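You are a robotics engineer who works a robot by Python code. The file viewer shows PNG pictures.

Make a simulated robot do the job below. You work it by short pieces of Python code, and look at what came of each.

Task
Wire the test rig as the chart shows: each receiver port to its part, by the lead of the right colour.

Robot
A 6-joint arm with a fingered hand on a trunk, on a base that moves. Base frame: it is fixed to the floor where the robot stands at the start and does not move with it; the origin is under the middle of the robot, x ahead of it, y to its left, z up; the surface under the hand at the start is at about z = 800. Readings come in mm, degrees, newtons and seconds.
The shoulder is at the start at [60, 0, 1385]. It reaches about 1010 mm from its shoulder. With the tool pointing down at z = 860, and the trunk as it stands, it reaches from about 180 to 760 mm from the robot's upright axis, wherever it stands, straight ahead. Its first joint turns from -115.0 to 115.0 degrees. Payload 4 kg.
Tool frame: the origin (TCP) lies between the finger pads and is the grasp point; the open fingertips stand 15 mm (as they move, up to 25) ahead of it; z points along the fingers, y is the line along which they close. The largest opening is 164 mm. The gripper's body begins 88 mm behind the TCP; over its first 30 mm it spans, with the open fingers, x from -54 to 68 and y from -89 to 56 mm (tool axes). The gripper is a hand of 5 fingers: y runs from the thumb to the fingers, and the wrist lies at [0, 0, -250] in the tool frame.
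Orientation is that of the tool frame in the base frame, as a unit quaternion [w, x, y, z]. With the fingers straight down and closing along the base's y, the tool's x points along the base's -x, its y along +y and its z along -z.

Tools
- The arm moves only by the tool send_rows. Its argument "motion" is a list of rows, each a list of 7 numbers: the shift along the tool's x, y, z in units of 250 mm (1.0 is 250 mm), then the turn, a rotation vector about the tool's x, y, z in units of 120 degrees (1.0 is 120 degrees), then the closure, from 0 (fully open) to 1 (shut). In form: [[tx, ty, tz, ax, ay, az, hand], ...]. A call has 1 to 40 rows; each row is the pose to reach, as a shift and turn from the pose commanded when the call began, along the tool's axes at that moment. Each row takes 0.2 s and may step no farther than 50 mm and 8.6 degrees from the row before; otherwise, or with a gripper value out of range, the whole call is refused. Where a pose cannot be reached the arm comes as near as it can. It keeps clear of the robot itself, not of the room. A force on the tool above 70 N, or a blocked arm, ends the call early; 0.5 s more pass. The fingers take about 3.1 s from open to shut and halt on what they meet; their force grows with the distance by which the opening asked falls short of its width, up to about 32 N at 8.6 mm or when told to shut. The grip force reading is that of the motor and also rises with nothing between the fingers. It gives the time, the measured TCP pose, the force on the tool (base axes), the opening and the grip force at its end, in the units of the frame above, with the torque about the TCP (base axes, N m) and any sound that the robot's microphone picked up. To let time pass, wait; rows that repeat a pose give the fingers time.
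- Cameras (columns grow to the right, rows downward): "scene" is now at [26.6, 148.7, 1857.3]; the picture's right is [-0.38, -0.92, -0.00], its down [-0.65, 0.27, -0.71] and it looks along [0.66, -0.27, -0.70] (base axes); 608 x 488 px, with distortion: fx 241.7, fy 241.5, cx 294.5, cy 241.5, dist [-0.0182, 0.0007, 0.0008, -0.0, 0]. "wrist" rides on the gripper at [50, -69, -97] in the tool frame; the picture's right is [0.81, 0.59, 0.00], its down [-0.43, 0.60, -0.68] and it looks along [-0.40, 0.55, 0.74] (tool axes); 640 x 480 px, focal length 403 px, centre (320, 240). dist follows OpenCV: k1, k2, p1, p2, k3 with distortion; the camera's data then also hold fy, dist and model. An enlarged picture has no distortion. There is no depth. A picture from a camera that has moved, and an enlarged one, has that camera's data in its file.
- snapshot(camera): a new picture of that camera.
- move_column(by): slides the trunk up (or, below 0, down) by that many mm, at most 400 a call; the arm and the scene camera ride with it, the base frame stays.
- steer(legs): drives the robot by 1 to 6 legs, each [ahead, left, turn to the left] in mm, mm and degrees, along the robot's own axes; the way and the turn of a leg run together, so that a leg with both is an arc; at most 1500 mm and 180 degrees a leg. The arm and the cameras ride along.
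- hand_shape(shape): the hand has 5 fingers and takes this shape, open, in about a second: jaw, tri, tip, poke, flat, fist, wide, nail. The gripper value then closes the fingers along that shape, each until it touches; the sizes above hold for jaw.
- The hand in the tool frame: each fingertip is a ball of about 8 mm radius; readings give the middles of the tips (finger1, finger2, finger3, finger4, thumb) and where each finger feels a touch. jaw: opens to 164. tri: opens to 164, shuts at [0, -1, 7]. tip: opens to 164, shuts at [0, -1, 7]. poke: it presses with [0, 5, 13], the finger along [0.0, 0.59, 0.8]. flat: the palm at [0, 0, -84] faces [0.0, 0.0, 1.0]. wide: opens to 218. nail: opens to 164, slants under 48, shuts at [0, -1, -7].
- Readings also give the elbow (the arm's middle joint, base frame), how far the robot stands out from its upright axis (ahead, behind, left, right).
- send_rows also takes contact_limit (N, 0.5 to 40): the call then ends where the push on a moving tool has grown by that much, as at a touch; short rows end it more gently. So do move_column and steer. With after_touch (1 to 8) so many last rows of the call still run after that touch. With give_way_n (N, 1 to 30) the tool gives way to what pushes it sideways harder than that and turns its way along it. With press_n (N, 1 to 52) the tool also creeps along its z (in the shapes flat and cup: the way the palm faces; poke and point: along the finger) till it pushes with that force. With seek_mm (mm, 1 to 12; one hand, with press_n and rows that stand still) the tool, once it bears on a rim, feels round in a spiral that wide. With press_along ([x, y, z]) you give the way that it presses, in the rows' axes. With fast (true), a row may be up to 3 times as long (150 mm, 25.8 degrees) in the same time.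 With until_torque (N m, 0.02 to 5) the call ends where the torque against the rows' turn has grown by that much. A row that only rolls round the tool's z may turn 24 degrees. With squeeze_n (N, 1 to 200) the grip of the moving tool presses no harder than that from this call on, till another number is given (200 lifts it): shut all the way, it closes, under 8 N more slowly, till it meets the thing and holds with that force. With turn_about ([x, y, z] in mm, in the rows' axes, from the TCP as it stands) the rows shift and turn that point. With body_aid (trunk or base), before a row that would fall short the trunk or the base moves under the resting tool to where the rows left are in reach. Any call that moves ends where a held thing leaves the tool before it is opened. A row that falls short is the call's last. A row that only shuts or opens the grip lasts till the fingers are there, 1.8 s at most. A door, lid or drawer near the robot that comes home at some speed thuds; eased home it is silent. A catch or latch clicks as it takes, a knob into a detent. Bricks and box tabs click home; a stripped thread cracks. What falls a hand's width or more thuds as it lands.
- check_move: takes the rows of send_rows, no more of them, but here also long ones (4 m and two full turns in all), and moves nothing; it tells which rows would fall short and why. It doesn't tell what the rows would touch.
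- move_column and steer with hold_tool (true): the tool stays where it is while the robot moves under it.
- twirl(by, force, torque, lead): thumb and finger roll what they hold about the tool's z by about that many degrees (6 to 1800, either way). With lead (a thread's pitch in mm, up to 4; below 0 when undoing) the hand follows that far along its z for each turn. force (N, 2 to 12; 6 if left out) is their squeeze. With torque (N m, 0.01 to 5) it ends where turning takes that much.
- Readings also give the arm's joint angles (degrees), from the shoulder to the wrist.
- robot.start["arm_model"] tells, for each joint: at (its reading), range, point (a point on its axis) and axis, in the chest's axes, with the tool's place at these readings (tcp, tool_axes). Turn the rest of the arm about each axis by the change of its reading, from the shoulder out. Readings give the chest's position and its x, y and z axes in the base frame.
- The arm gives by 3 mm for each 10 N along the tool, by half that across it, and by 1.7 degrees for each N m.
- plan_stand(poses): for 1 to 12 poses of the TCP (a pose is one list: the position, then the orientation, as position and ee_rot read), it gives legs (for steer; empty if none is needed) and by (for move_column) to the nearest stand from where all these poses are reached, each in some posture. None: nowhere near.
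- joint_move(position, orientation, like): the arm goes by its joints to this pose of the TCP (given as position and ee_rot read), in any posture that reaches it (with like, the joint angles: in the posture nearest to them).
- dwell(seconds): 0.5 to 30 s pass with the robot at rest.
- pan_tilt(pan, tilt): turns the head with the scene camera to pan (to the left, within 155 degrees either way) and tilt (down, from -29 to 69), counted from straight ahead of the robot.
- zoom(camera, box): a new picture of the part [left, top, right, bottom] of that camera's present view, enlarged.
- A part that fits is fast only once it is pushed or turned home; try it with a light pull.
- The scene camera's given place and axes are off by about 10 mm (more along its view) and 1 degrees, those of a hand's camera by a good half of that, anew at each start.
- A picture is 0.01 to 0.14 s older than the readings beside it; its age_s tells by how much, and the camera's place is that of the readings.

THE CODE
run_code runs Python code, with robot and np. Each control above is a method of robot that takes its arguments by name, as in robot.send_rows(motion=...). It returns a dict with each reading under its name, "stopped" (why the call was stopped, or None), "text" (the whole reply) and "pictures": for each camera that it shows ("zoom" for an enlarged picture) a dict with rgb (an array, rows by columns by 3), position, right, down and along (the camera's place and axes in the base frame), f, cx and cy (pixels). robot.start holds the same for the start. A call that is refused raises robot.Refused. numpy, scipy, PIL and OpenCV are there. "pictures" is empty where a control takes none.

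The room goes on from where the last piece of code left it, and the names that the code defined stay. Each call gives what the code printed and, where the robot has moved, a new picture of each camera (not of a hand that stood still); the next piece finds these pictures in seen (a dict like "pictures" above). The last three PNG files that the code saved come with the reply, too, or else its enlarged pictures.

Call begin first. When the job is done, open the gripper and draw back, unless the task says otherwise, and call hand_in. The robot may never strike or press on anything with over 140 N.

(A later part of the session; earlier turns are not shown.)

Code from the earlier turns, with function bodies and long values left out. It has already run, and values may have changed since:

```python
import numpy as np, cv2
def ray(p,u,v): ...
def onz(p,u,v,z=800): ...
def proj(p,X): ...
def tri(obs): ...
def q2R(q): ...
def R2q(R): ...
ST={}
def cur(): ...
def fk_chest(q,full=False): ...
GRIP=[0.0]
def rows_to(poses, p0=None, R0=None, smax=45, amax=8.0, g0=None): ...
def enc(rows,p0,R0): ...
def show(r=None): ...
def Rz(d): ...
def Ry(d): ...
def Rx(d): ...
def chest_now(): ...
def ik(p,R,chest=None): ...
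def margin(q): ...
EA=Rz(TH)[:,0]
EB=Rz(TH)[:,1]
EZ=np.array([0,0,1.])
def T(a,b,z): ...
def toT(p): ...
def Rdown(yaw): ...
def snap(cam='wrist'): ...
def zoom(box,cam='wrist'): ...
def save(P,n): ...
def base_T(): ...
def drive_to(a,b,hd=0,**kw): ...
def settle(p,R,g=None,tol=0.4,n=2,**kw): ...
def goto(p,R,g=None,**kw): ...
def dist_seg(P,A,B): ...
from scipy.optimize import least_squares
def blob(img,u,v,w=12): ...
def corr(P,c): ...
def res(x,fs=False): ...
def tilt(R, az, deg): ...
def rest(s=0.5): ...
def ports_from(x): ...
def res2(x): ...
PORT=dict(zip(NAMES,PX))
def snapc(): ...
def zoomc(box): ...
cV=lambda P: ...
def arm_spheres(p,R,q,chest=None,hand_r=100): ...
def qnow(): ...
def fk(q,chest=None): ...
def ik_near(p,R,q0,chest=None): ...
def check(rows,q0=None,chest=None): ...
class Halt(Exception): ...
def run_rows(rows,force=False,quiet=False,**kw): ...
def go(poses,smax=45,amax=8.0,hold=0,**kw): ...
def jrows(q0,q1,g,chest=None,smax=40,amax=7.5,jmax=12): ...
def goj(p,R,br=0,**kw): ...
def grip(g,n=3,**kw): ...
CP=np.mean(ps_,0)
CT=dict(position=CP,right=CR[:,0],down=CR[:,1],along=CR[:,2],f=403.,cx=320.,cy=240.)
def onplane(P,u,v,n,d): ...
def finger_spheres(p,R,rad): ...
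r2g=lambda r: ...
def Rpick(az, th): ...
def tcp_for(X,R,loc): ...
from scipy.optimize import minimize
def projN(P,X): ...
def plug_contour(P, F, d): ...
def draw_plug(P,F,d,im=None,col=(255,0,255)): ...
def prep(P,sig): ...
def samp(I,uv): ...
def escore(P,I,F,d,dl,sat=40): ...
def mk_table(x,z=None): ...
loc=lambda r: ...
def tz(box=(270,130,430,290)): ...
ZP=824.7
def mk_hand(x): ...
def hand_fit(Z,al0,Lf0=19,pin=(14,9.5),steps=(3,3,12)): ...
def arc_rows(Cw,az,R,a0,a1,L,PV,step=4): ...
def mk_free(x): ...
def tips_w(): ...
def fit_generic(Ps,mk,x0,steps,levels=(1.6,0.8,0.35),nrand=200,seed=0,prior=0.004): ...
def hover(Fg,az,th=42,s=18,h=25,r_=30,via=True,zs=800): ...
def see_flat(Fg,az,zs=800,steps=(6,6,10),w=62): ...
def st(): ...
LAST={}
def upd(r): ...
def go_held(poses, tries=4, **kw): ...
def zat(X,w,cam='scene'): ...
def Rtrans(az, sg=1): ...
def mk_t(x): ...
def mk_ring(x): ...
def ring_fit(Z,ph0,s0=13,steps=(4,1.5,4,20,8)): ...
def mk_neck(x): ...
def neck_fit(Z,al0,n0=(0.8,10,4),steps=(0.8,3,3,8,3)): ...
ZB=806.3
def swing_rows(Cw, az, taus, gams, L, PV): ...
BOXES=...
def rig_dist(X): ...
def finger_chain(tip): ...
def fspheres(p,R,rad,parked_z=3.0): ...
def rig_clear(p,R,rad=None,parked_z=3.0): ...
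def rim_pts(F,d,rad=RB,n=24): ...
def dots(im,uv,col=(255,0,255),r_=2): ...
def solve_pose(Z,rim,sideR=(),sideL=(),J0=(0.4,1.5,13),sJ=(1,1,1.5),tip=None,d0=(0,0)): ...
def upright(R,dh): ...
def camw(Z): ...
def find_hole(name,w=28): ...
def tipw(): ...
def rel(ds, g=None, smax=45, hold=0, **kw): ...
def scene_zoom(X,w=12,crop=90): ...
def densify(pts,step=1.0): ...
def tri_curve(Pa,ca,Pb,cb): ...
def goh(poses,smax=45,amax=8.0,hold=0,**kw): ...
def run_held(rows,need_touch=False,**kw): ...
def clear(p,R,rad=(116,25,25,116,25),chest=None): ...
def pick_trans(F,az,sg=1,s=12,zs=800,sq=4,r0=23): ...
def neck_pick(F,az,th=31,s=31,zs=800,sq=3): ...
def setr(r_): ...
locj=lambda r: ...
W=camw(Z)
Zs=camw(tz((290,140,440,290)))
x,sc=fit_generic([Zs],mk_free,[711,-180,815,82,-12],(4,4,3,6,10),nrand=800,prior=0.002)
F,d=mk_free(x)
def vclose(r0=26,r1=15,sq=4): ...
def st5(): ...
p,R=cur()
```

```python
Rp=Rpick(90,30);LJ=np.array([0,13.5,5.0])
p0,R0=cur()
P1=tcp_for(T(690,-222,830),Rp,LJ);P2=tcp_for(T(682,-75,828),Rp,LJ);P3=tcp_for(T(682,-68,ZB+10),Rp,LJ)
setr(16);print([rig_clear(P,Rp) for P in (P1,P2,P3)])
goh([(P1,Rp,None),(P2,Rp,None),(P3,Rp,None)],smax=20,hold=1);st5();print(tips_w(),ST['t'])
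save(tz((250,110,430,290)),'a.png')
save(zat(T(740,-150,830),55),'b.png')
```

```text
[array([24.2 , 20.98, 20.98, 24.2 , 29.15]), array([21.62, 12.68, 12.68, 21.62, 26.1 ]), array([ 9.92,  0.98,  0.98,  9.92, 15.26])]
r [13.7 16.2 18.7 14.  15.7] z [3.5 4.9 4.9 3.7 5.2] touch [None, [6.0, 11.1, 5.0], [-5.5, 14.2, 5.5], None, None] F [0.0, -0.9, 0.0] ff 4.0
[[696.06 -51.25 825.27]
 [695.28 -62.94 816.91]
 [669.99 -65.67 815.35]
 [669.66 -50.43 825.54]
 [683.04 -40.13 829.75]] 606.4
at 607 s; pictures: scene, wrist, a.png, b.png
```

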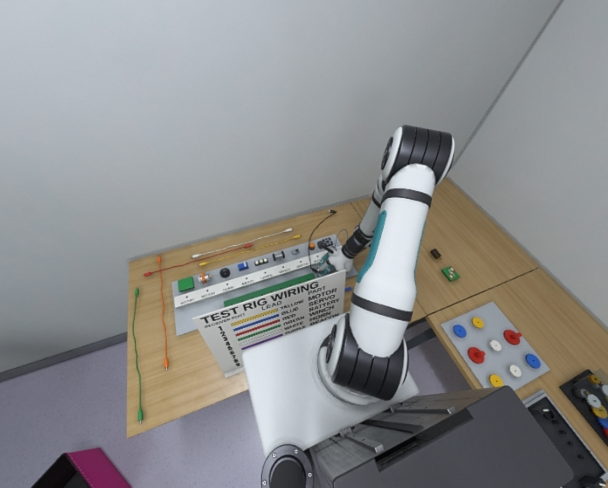

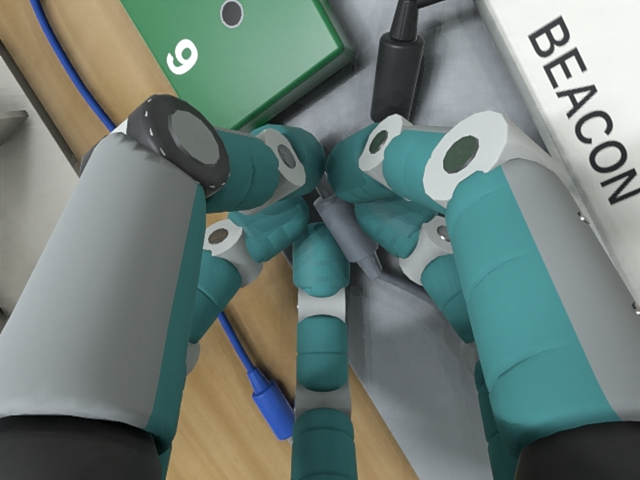

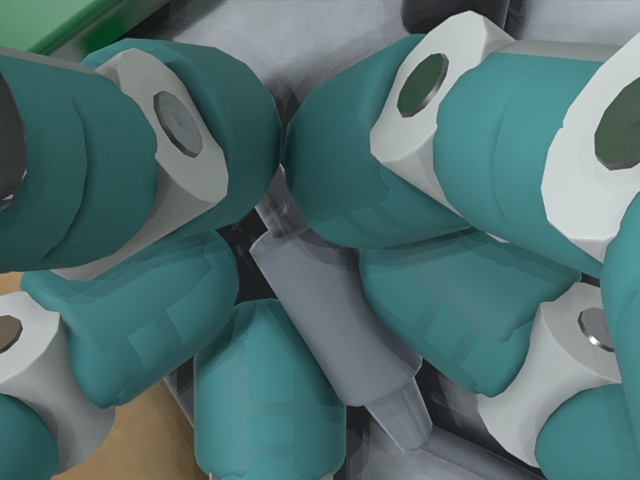

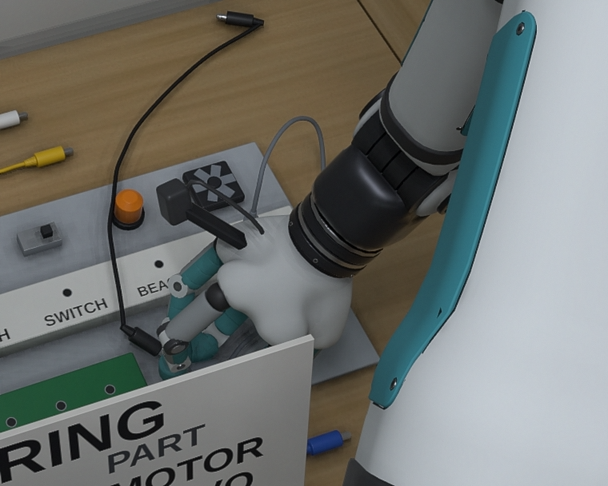

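```python
def pose_clicks(Z,pts,F0,d0,prior=None,sp=1.0):
    # pts: list of (s,(u,v)) axis points; prior: a point the axis should pass near
    def mk(x):
        d=x[3:6]/np.linalg.norm(x[3:6]);return x[:3],d
    def res(x):
        F,d=mk(x);out=[]
        for s_,uv in pts: out+=list((projN(Z,F+d*s_)-np.array(uv))/Z['f']*np.linalg.norm(F-Z['position'])/0.25)
        if prior is not None: out+=list(np.cross(np.array(prior)-F,d)/sp)
        return np.r_[out,(np.linalg.norm(x[3:6])-1)*10]
    s=least_squares(res,np.r_[F0,d0]);F,d=mk(s.x);return F,d,np.std(s.fun)
Z=tz((250,110,430,290))
F,d,e=pose_clicks(Z,[(0,(283,245)),(-24,(381,378)),(-34,(417,441))],[0,6,7],[0,-1,.3],prior=[0.3,14,5.5]);print(F,d,e)
save(draw_plug(Z,F,d),'a.png')
p,R=cur();print(toT(p+R@F),toT(p+R@(F-24*d)),toT(R@d))
W=camw(tz((140,0,380,180)));im=W['rgb'].copy()
dots(im,projN(W,np.array([T(a,-19,ZP) for a in np.arange(652.5,712,3)])),r_=1);dots(im,projN(W,np.array([T(711.5,b,ZP) for b in np.arange(-19,30,3)])),r_=1);dots(im,projN(W,rim_pts(PORT['9'],EZ,3.26)),r_=1)
save(im,'b.png')
```

```text
[-0.74  1.48  8.  ] [ 0.03 -0.97  0.23] 1.223799487113079
[682.13 -53.6  818.73] [681.55 -76.57 811.8 ] [0.02 0.96 0.29]
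at 609 s; pictures: a.png, b.png
```

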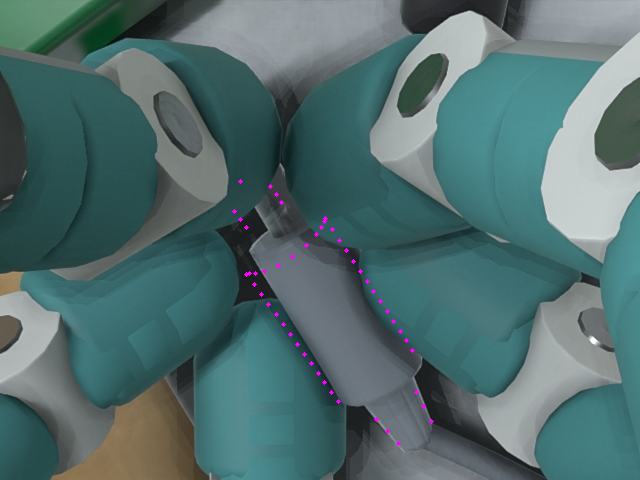

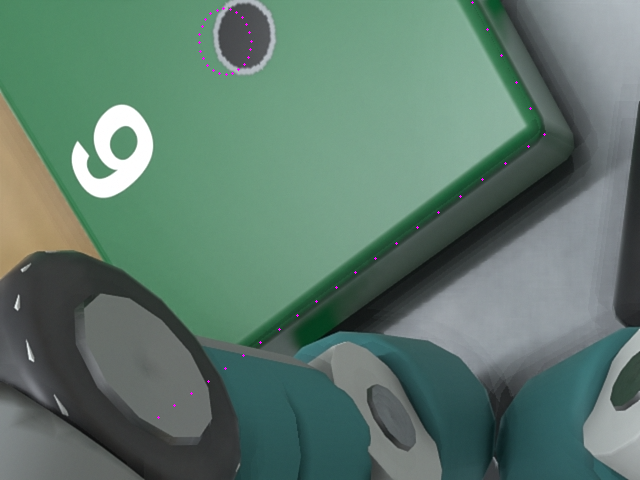

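```python
th=38;Rp=Rpick(90,th);LJ=np.array([0,14,5.3])
p0,R0=cur()
P1=tcp_for(T(677,-66,ZP+22),Rp,LJ);P2=tcp_for(T(675,-10.5,ZP+22),Rp,LJ);P3=tcp_for(T(675,-10.5,ZP+13),Rp,LJ)
print([rig_clear(P,Rp) for P in (P1,P2,P3)])
goh([(P1,Rp,None),(P2,Rp,None),(P3,Rp,None)],smax=15,hold=1)
rel([-EZ*8],smax=1.0,contact_limit=2.5);st5();print(tips_w(),ST['t'])
save(tz((230,110,450,275)),'a.png')
```

```text
[array([37.3 , 32.1 , 32.1 , 37.3 , 37.54]), array([24.72, 13.7 , 13.7 , 24.72, 31.52]), array([15.72,  4.7 ,  4.7 , 15.72, 22.52])]
stop: stopped in row 8: the force on the tool changed by as much as was aske
r [13.7 16.2 17.9 14.  15.7] z [3.5 4.9 5.2 3.7 5.2] touch [None, [5.6, 9.1, 4.9], [-7.3, 14.3, 4.8], None, None] F [0.8, -0.3, 0.2] ff 4.0
[[687.94   1.4  843.35]
 [687.11  -9.02 833.46]
 [662.31 -10.71 831.8 ]
 [661.54   2.25 843.8 ]
 [674.96  11.84 849.35]] 615.5
at 616 s; pictures: scene, wrist, a.png
```

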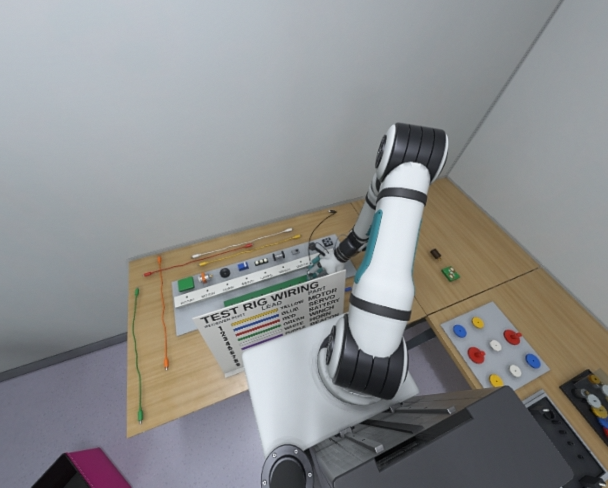

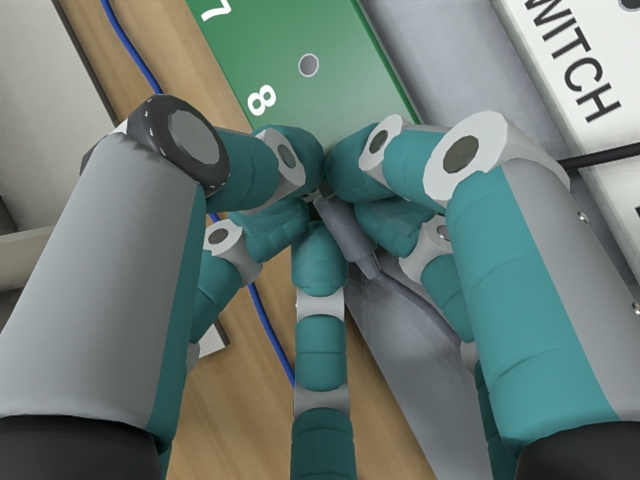

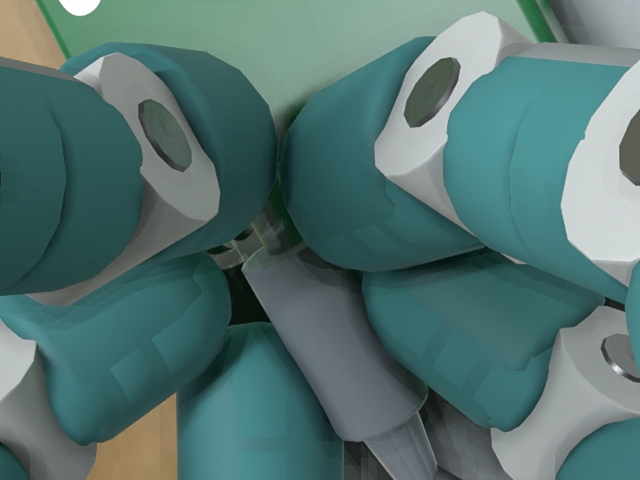

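```python
rel([-EZ*3.5],smax=0.7,contact_limit=5);st5();print(tips_w(),ST['t'])
save(tz((230,110,450,275)),'a.png')
def vopen(r0,r1,step=2,up=0.0):
    rs=list(np.arange(r0+step,r1,step))+[r1];p,R=cur()
    rows=[[*map(float,(locj(r0)-locj(r_)+R.T@EZ*up*min(1,(i+1)/2))/250),0,0,0,r2g(r_)] for i,r_ in enumerate(rs)]
    r=upd(robot.send_rows(motion=rows+[rows[-1]]*2));GRIP[0]=r2g(r1);setr(r1);print(r['stopped']);st5()
vopen(17.5,29,up=1.0);print(tips_w(),ST['t'])
save(tz((230,110,450,275)),'b.png')
```

```text
stop: stopped in row 5: the force on the tool changed by as much as was aske
r [14.5 16.5 17.2 14.  15.7] z [3.5 3.6 4.  3.7 5.2] touch [[7.9, -0.5, 5.7], [7.3, 11.5, 5.2], [-7.9, 14.2, 6.3], None, None] F [0.0, 0.2, 2.8] ff 3.7
[[688.38   3.33 842.86]
 [686.85 -10.09 832.26]
 [661.75  -9.5  832.25]
 [661.78   2.77 842.2 ]
 [675.2   12.35 847.76]] 619.4
None
r [28.2 27.7 29.  28.4 28.7] z [7.7 5.8 6.3 6.3 6.9] touch [None, [17.0, 32.7, 10.3], [-16.5, 31.3, 11.0], None, None] F [0.74, 1.53, 12.17] ff 0.2
[[700.43  14.71 850.29]
 [689.08 -11.42 832.56]
 [657.38 -12.   831.44]
 [646.23  13.35 850.94]
 [673.61  30.13 863.14]] 621.8
at 622 s; pictures: scene, wrist, a.png, b.png
```

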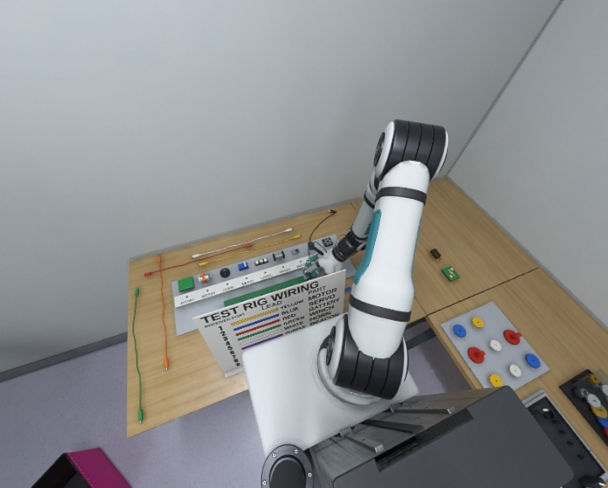

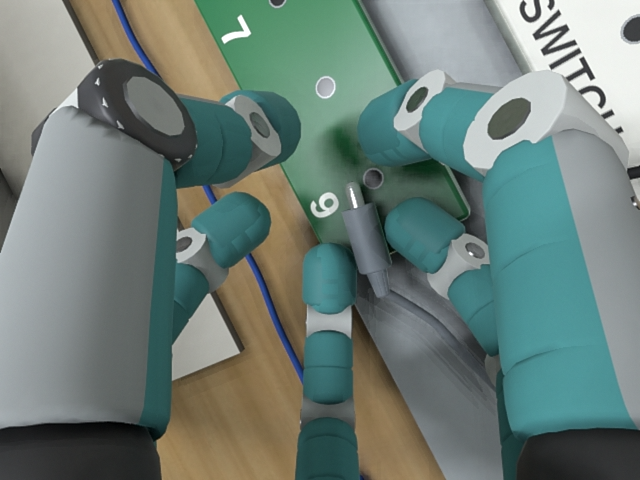

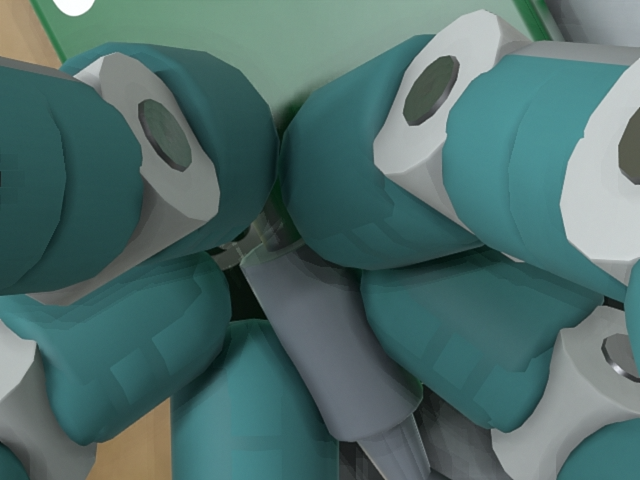

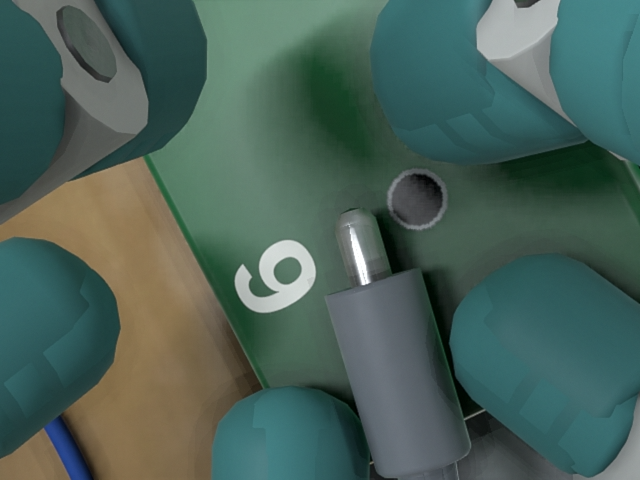

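```python
rel([EZ*4.5],smax=2,hold=1);rest();st5();print(tips_w())
F,az,sc,im=see_flat(T(677,1,ZP+6),80,zs=ZP,steps=(4,4,10),w=70);print(toT(F),az,sc);save(im,'a.png')
for s_ in (24,30,34): print(s_,toT(F-Rz(az)@EA*s_))
c9,im=find_hole('9');print(toT(c9));save(im,'b.png')
c8,im=find_hole('8');print(toT(c8));save(im,'c.png')
```

```text
r [28.2 32.1 32.2 28.4 28.7] z [7.7 7.9 6.9 6.3 6.9] touch [None, [16.9, 31.5, 14.3], [-16.1, 32.0, 14.2], None, None] F [-1.01, -0.11, 3.31] ff 0.0
[[702.68  15.56 853.25]
 [694.49 -11.78 831.87]
 [657.29 -12.58 832.57]
 [648.48  14.18 854.03]
 [675.87  30.95 866.2 ]]
[677.16   2.34 830.7 ] 78.76635867877275 0.3828139038019915
24 [672.49 -21.2  830.7 ]
30 [671.32 -27.09 830.7 ]
34 [670.54 -31.01 830.7 ]
hole 9 [ 2.1  -0.97  3.27] 0.58
[687.79   8.78 824.69]
hole 8 [ 2.13 -1.12  3.27] 0.49
[687.58  46.65 824.69]
at 624 s; pictures: scene, wrist, a.png, b.png, c.png
```

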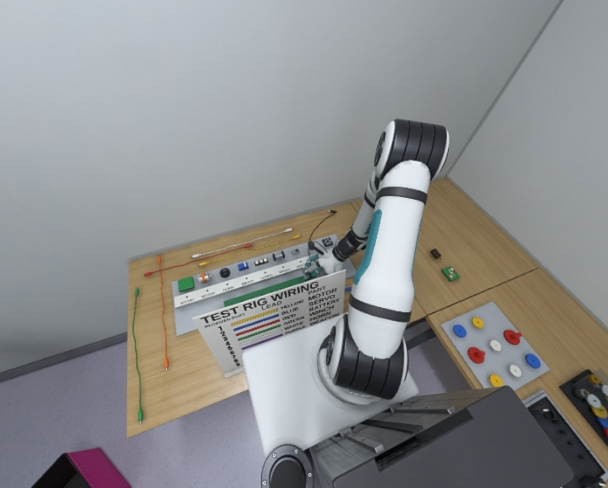

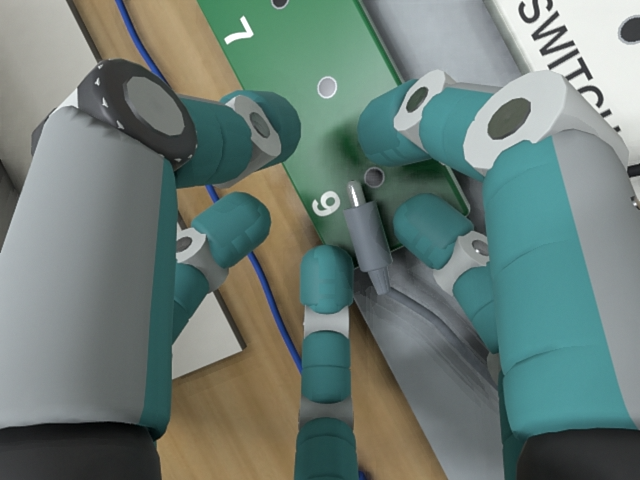

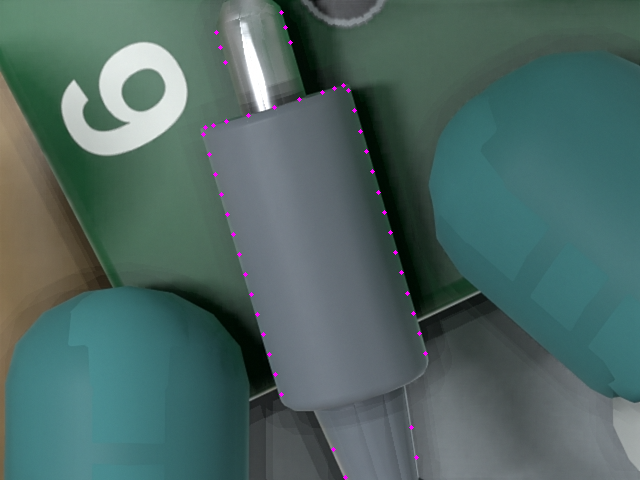

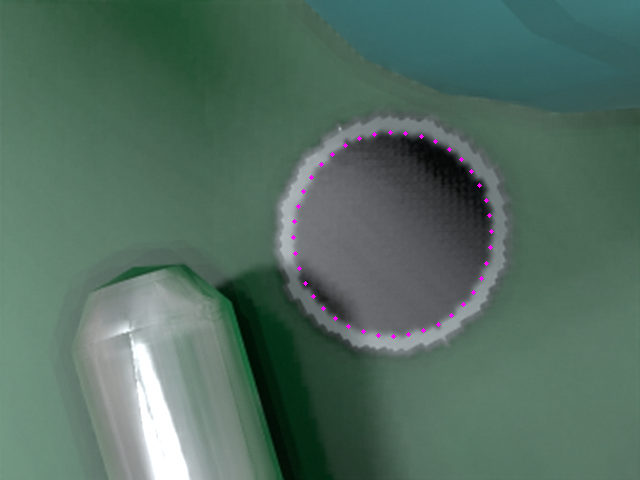

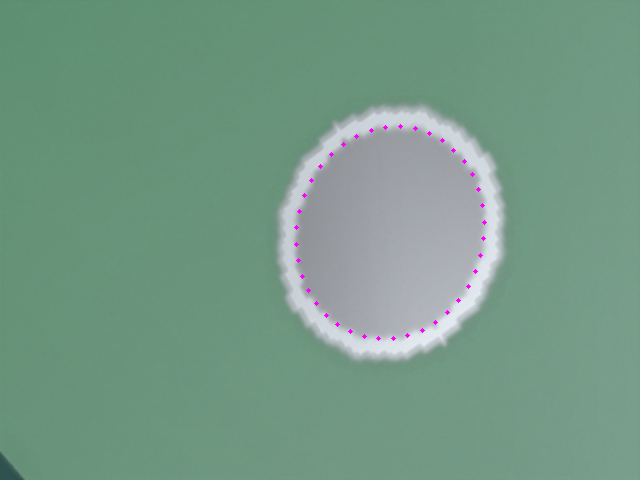

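```python
rel([EZ*3],smax=3,hold=2);rest();tw=tips_w();m=(tw[1]+tw[2])/2;print(m);st5()
tgt=np.array([671.5,-28.2,826.0]);dd=tgt-m
rel([EA*dd[0]+EB*dd[1]],smax=4,hold=1);rest();m=tips_w()[1:3].mean(0);print(m)
rel([EA*(tgt[0]-m[0])*0.5+EZ*(tgt[2]-m[2])],smax=1.2,contact_limit=2.5);rest();st5();print(tips_w())
save(tz((230,110,450,275)),'a.png')
```

```text
[674.92 -10.93 835.98]
r [28.2 29.1 29.5 28.4 28.7] z [7.7 5.7 6.9 6.3 6.9] touch None F [-0.22, 0.39, -0.01] ff 0.0
[672.37 -28.08 837.95]
r [28.2 29.1 29.5 28.4 28.7] z [7.7 5.7 6.9 6.3 6.9] touch None F [-0.28, -0.2, 0.2] ff 0.0
[[698.    -1.32 842.78]
 [687.36 -28.39 824.35]
 [654.27 -27.77 823.27]
 [643.79  -2.57 843.5 ]
 [671.21  14.13 855.7 ]]
at 630 s; pictures: scene, wrist, a.png
```

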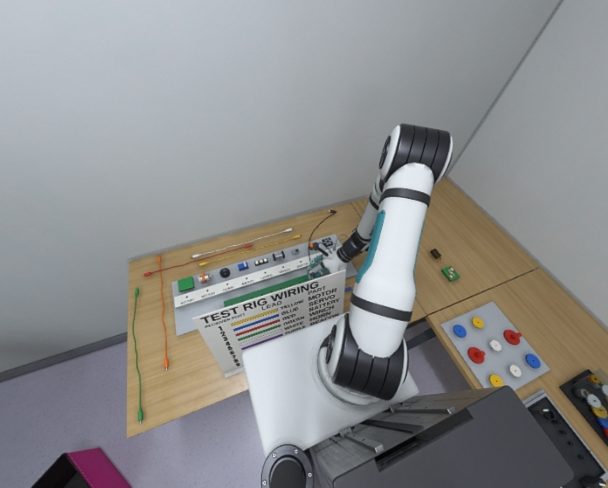

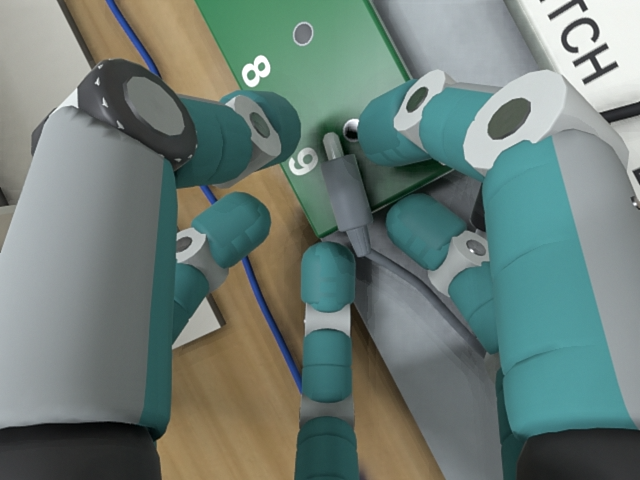

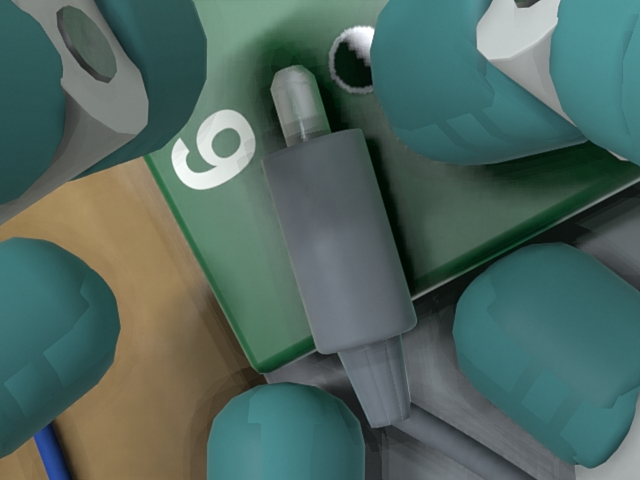

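```python
def vclose(r0=29,r1=14,sq=4,rz=20,step=2):
    rs=list(np.arange(r0-step,r1,-step))+[r1];p,R=cur();rows=[]
    for r_ in rs:
        w=R@(locj(r0)-locj(r_));w[2]=(R@(locj(r0)-locj(max(r_,rz))))[2]
        rows.append([*map(float,R.T@w/250),0,0,0,r2g(r_)])
    rows+=[rows[-1][:6]+[1.0]]
    r=upd(robot.send_rows(motion=rows,squeeze_n=sq));GRIP[0]=1.0;setr(14);print(r['stopped']);st5()
t0=ST['t'];vclose(29,14,4,20);print(tips_w(),ST['t']-t0)
save(tz((230,90,430,290)),'a.png')
```

```text
None
r [11.7 12.5 17.4 11.5 13.2] z [5.4 6.6 5.9 5.5 5.8] touch [[6.3, -1.3, 8.3], [7.3, 6.5, 10.7], [-3.4, 10.6, 3.5], [-4.6, -3.3, 6.4], [0.8, -11.2, 11.5]] F [-0.1, -1.0, 1.6] ff 4.3
[[682.44 -16.06 838.55]
 [678.43 -26.77 828.71]
 [660.82 -29.86 827.17]
 [660.24 -16.99 837.67]
 [671.45  -8.61 843.81]] 2.6000000000000227
at 632 s; pictures: scene, wrist, a.png
```

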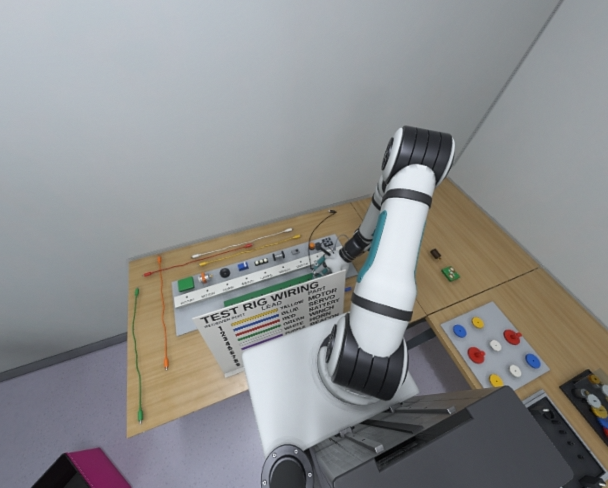

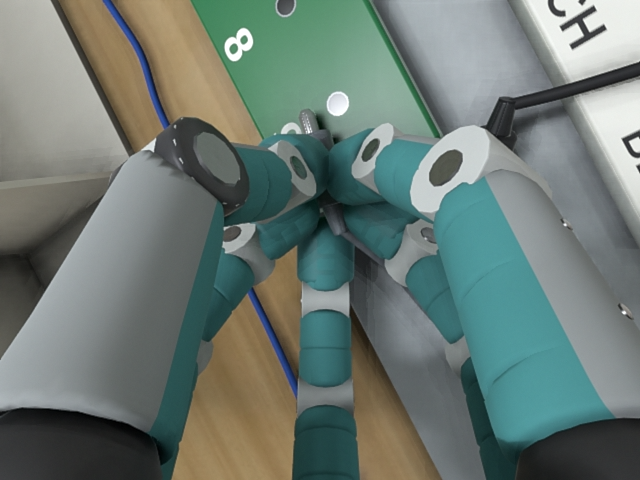

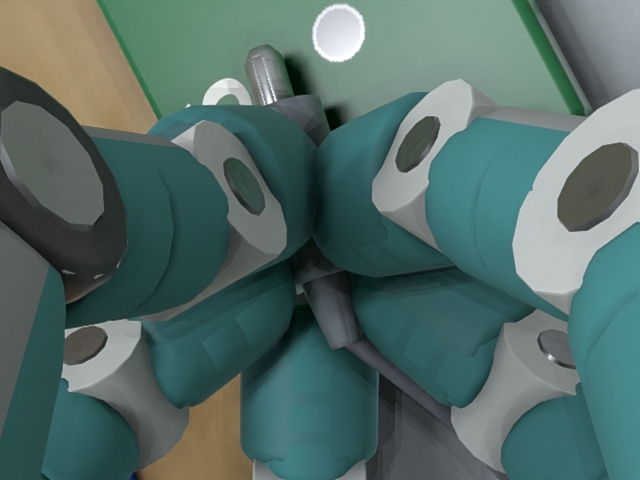

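```python
RC=np.array([0,0,6.0])
p,R=cur();X=p+R@RC
Ru=Rpick(90,-10)
goh([(p+[0,0,15],R,None),(tcp_for(T(684,12,ZP+45),Ru,RC),Ru,None)],smax=15,amax=6,hold=2);rest();st5();print(ST['joint angles'])
save(tz((230,70,430,290)),'a.png')
save(zat(cur()[0]-EZ*15,18),'b.png')
```

```text
(resumed) True
(resumed) True
r [11.3 11.8 13.4 10.2 11.1] z [4.6 6.1 4.5 4.2 6.4] touch [None, [3.6, 5.0, 6.1], [-7.2, 5.9, 5.2], None, None] F [-0.1, 0.36, -0.15] ff 3.9
[3.2, 32.5, 0.0, 136.2, -41.9, 14.4, 128.1]
at 638 s; pictures: scene, wrist, a.png, b.png
```

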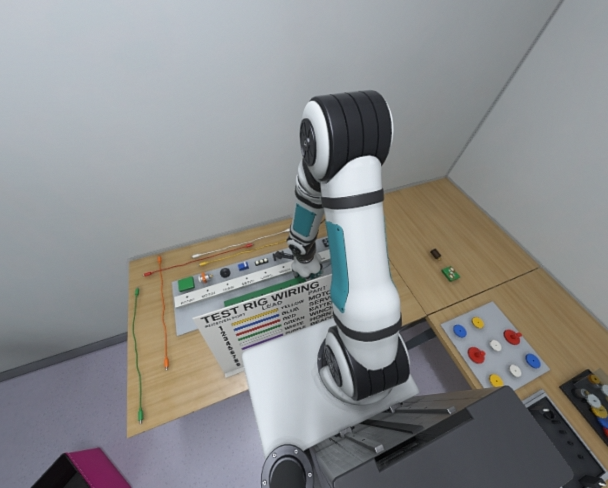

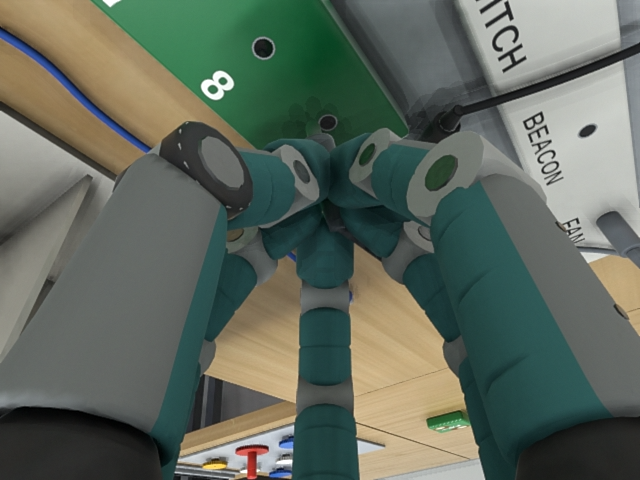

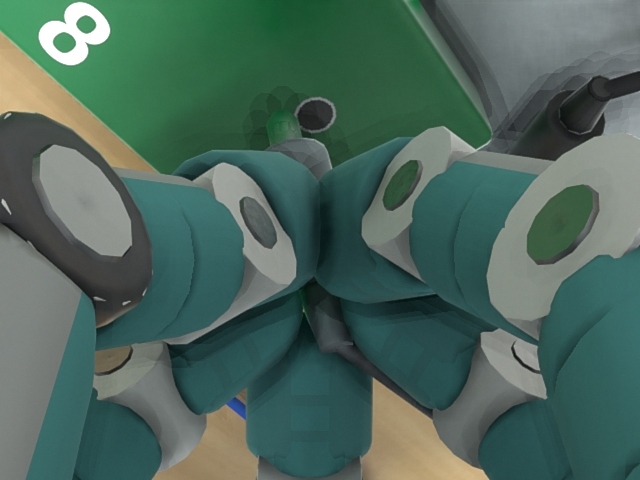

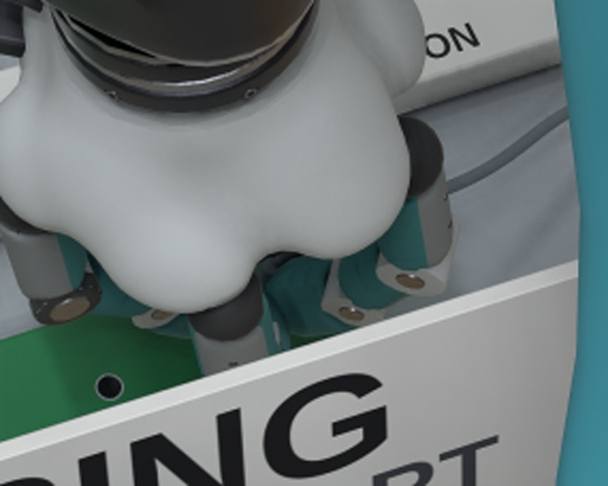

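```python
Za=tz((285,100,355,152));Zb=tz((300,185,380,245));save(Za,'a.png');save(Zb,'b.png');print(Za['f'],Zb['f']);st5();print(ST['t'])
```

```text
3684.8 3224.2
r [11.3 11.8 13.4 10.2 11.1] z [4.6 6.1 4.5 4.2 6.4] touch [None, [3.6, 5.0, 6.1], [-7.2, 5.9, 5.2], None, None] F [-0.1, 0.36, -0.15] ff 3.9
637.4
at 640 s; pictures: a.png, b.png
```

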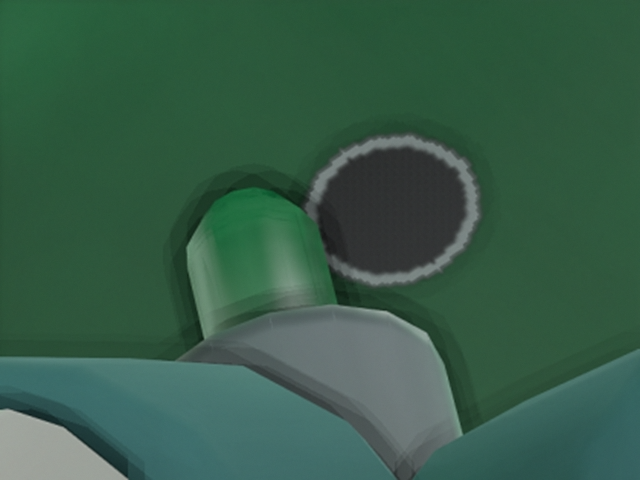

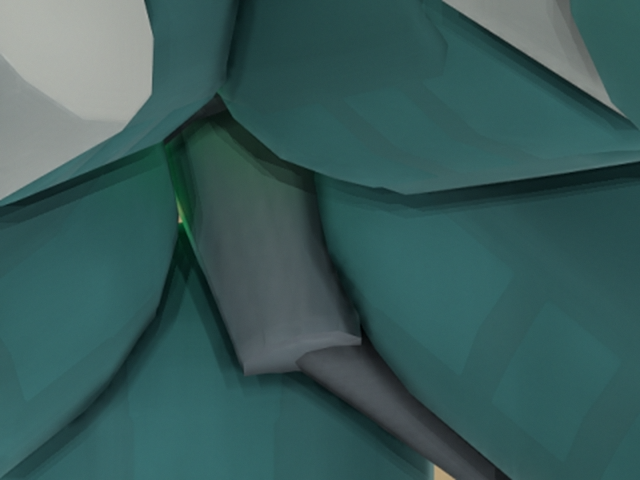

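```python
def pose2(obs,prior=(0,1.5,5.2),sp=1.2,widths=()):
    # obs: (Z,s,(u,v)); widths: (Z,s,diameter,px)
    def mk(x):
        d=x[3:6]/np.linalg.norm(x[3:6]);return x[:3],d
    def res(x):
        F,d=mk(x);out=[]
        for Z,s_,uv in obs: out+=list((projN(Z,F+d*s_)-np.array(uv))/Z['f']*145/0.25)
        for Z,s_,D,px in widths: out.append(((F+d*s_-Z['position'])@Z['along']-Z['f']*D/px)/5.0)
        out+=list(np.cross(np.array(prior)-F,d)/sp)
        return np.r_[out,(np.linalg.norm(x[3:6])-1)*10]
    s=least_squares(res,np.r_[0,-12,25,0,-.6,.8]);F,d=mk(s.x)
    print('F',F,'d',d,'tilt %.1f'%np.degrees(np.arccos(d[2])),'tip',F+6.9*d,'J',F-34*d,'res',np.abs(s.fun).max().round(2));return F,d
F,d=pose2([(Za,6.9,(254,252)),(Zb,-34,(303,355))],widths=[(Za,5,5.4,134)])
save(draw_plug(Za,F,d),'a.png');save(draw_plug(Zb,F,d),'b.png')
c9,im=find_hole('9');c8,im=find_hole('8');print(toT(c9),toT(c8))
p,R=cur();print(toT(p+R@(F+6.9*d)),toT(R@d))
```

```text
F [ 2.54 -9.02 27.79] d [ 0.06 -0.45  0.89] tilt 26.8 tip [  2.98 -12.1   33.95] J [ 0.41  6.15 -2.56] res 0.99
hole 9 [ 0.76 -0.79  3.28] 0.6
hole 8 [ 0.8  -0.73  3.27] 0.73
[686.44   8.97 824.69] [686.26  47.04 824.69]
[686.1   20.69 840.19] [ 0.06  0.29 -0.96]
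at 642 s; pictures: a.png, b.png
```

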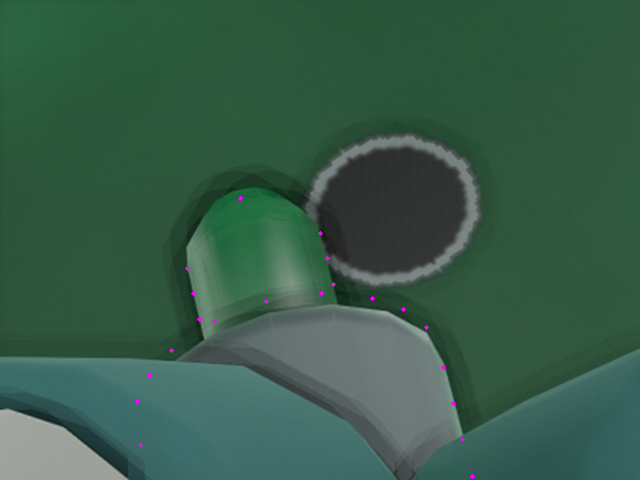

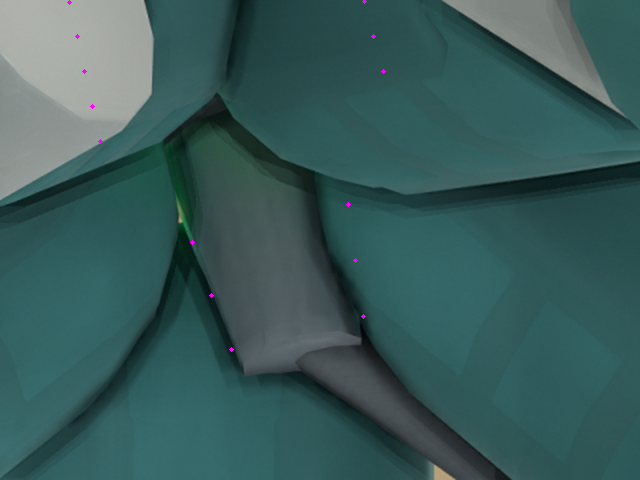

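```python
TIP=F+6.9*d
p,R=cur();X=p+R@TIP
rel([c8+EZ*14-X,c8+EZ*9-X],smax=12,hold=1)
def look_pin(name,TIP,w=36):
    u,v=proj(CT,TIP);Z=tz((u-w,v-w*.75-8,u+w,v+w*.75-8));W=camw(Z);I=prep(W,1.5)
    an=np.linspace(0,2*np.pi,40,endpoint=False);E=np.outer(np.cos(an),EA)+np.outer(np.sin(an),EB)
    def f(x):
        c=PORT[name]+EA*x[0]+EB*x[1]
        a=samp(I,projN(W,c+E*3.51));b=samp(I,projN(W,c+E*3.01))
        g=np.abs(a[:,0]-b[:,0]);return -np.mean(g/(g+50))
    x0=np.array(min([(i,j) for i in np.arange(-5,5.1,0.3) for j in np.arange(-5,5.1,0.3)],key=f))
    s=minimize(f,x0,method='Nelder-Mead',options=dict(initial_simplex=np.vstack([x0,x0+np.eye(2)*0.2])))
    c=PORT[name]+EA*s.x[0]+EB*s.x[1];im=dots(Z['rgb'].copy(),projN(W,c+E*3.26),r_=1)
    v_=TIP-CP;v_/=np.linalg.norm(v_);dots(im,projN(Z,rim_pts(TIP,v_,2.7,16)),col=(255,255,0),r_=1)
    print('hole',s.x,round(-s.fun,2),'tip px',projN(Z,TIP));save(im,'a.png');return Z,W,c
Z,W,H=look_pin('8',TIP);st5();print(ST['t'])
```

```text
hole [2.33 0.44] 0.68 tip px [317.82 314.29]
r [11.3 11.8 13.4 10.2 11.1] z [4.6 6.1 4.5 4.2 6.4] touch [None, [3.9, 5.1, 6.1], [-7.5, 6.2, 5.0], None, None] F [0.1, -0.9, -0.3] ff 4.2
645.3
at 645 s; pictures: scene, wrist, a.png
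```

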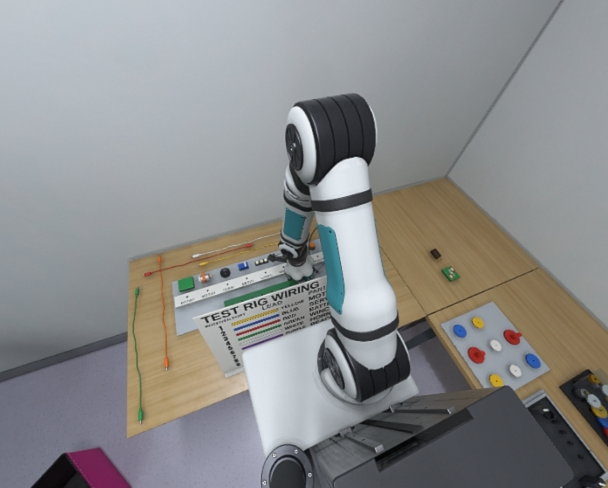

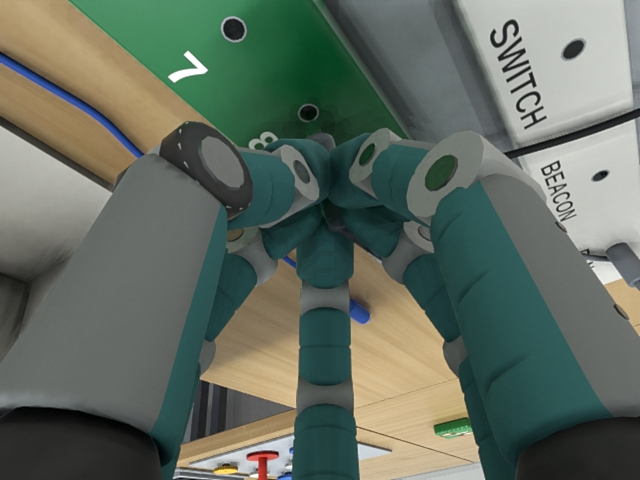

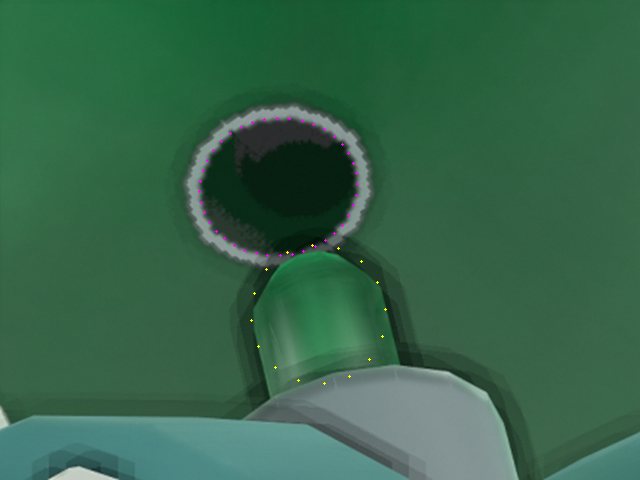

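```python
def aim(H,TIP,h=0.7,over=3.0,lim=2.2):
    p,R=cur();X=p+R@TIP;u=R@(TIP-CP);u/=np.linalg.norm(u);t=H+EZ*h-X;print('t',toT(t))
    ds=[t-4*u]+[t+u*s_ for s_ in np.arange(-3,over+.01,1.0)]
    r=rel(ds,smax=3,contact_limit=lim);p2,R2=cur();print('moved',toT(p2-p),'along',(p2-p-t)@u);st5();return r
aim(H,TIP);Z,W,H2=look_pin('8',TIP)
```

```text
t [-0.33  1.37 -6.79]
stop: stopped in row 8: the force on the tool changed by as much as was aske
moved [-1.04 -0.92 -3.5 ] along -1.308012361685048
r [11.3 11.8 13.4 10.2 11.1] z [4.6 6.1 4.5 4.2 6.4] touch [None, [4.5, 4.3, 6.9], [-5.6, 6.1, 4.8], None, None] F [-0.2, -0.2, 0.5] ff 3.2
hole [ 1.37 -3.18] 0.46 tip px [317.82 314.29]
at 650 s; pictures: scene, wrist, a.png
```

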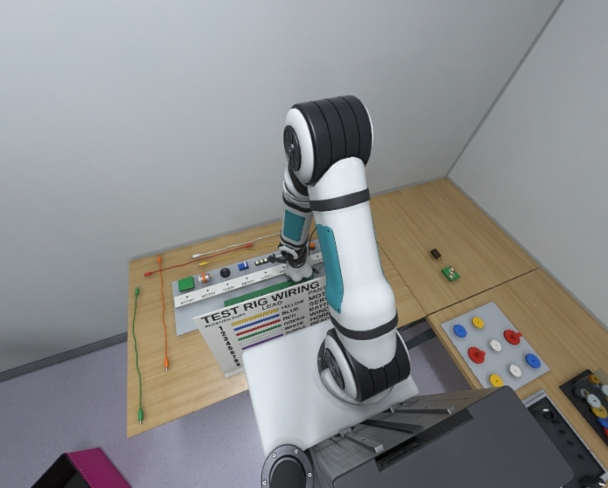

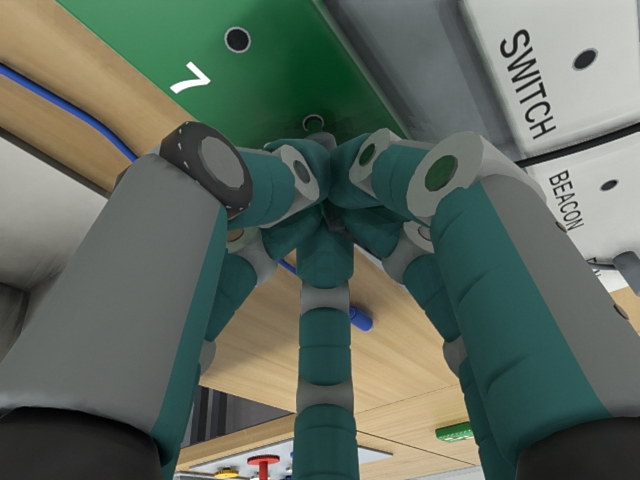

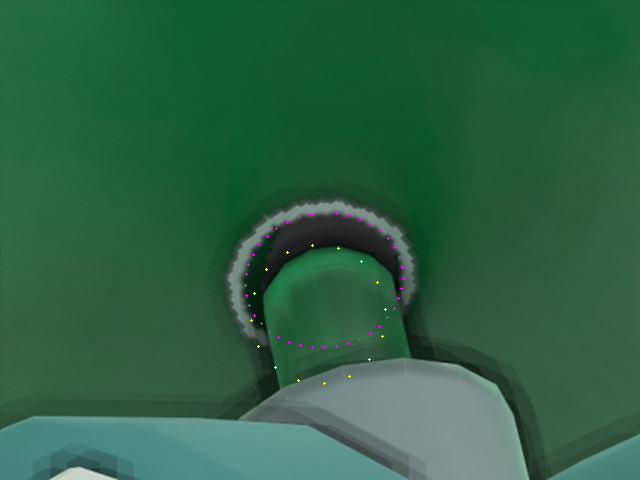

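```python
p,R=cur();dw=R@d;hz=(dw-EZ*dw[2])*31
print(toT(hz))
ds=[-EZ*1.0+hz*0.08,-EZ*2+hz*0.2]+[hz*s_-EZ*2.0 for s_ in (0.35,0.5,0.65,0.8,0.9,1.0)]
rel(ds,smax=2,contact_limit=7);rest();st5();print(LAST.get('text','')[-200:])
save(tz((270,90,380,172)),'a.png');save(tz((290,175,390,250)),'b.png');print(toT(cur()[0]+cur()[1]@RC))
```

```text
[1.89 8.97 0.  ]
stop: stopped in row 7: the force on the tool changed by as much as was aske
r [11.3 11.4 13.4 10.4 10.9] z [4.6 6.  4.5 5.4 5. ] touch [None, [4.8, 6.3, 7.7], [-5.2, 7.0, 4.6], [-6.6, -1.8, 6.8], None] F [-0.1, -1.05, 6.42] ff 4.2
stands out: [477.0, 347.0, 316.0, 311.0]
chest position: [291.8, -31.9, 1234.5]
chest axes: [[0.9386, -0.3449, -0.0009], [0.3449, 0.9386, -0.0008], [0.0011, 0.0004, 1.0]]
head pan, tilt: [-20.1, 55.1]
[685.8   45.6  854.89]
at 655 s; pictures: scene, wrist, a.png, b.png
```

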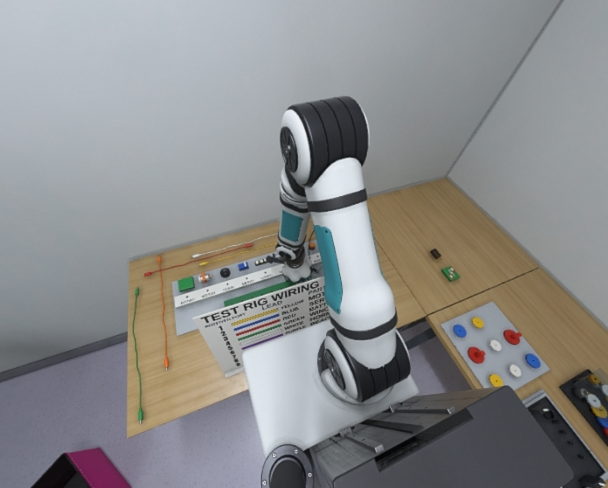

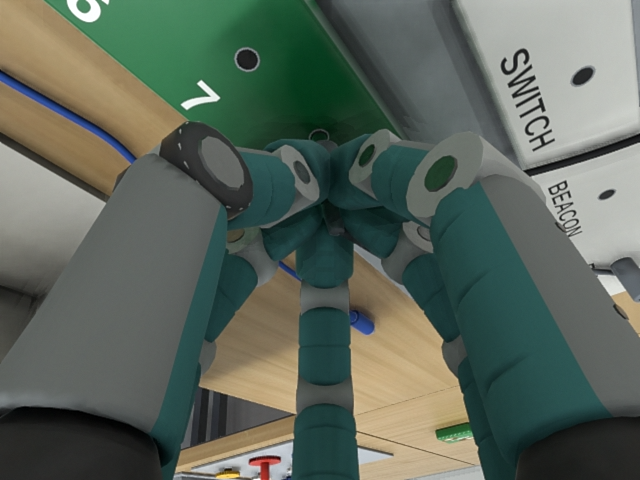

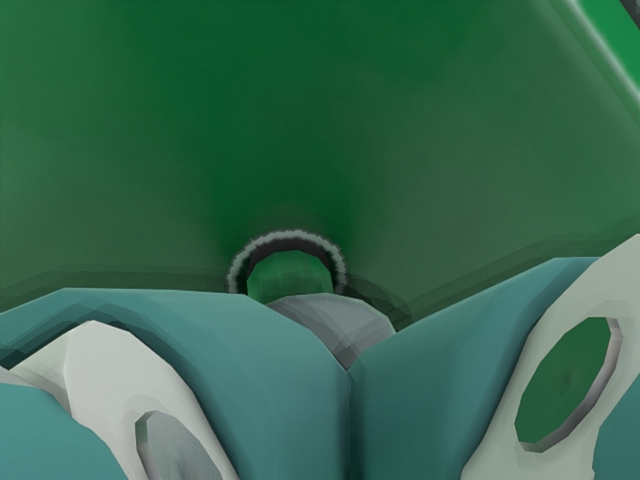

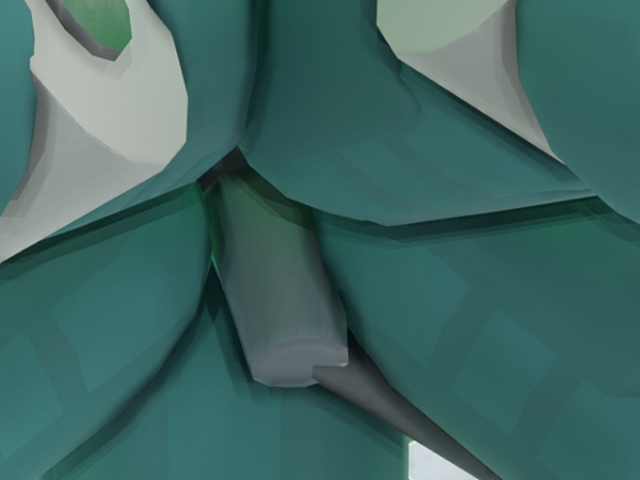

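```python
def heard(r):
    return [l for l in r['text'].split('\n') if 'heard' in l]
def push(n=10,step=1.2,fmax=16):
    for i in range(n):
        r=rel([-EZ*step],hold=1);p,R=cur();f=np.array(LAST.get('mean force',LAST['wrist_force']))
        print(i,toT(p+R@RC).round(1),toT(f).round(1),heard(r))
        if heard(r) or f[2]>fmax: break
push(8);st5()
save(tz((270,90,380,172)),'a.png');save(tz((290,175,390,250)),'b.png')
```

```text
0 [686.   45.7 855. ] [ 0.5 -2.3  7.9] []
1 [686.1  46.3 854.6] [ 0.1 -3.3 11.4] []
2 [686.1  45.2 853.4] [ 0.8 -1.5 13.7] []
3 [684.9  45.5 854.2] [ 1.9 -3.  15.8] []
4 [685.3  45.9 853.7] [ 0.6 -1.9 17.8] []
r [11.3 11.4 13.4 10.4 10.9] z [4.6 6.  4.5 5.4 5. ] touch [None, [5.3, 6.4, 8.4], [-5.2, 6.9, 6.3], [-5.5, -0.9, 7.7], None] F [-0.1, -2.0, 17.8] ff 3.5
at 660 s; pictures: scene, wrist, a.png, b.png
```

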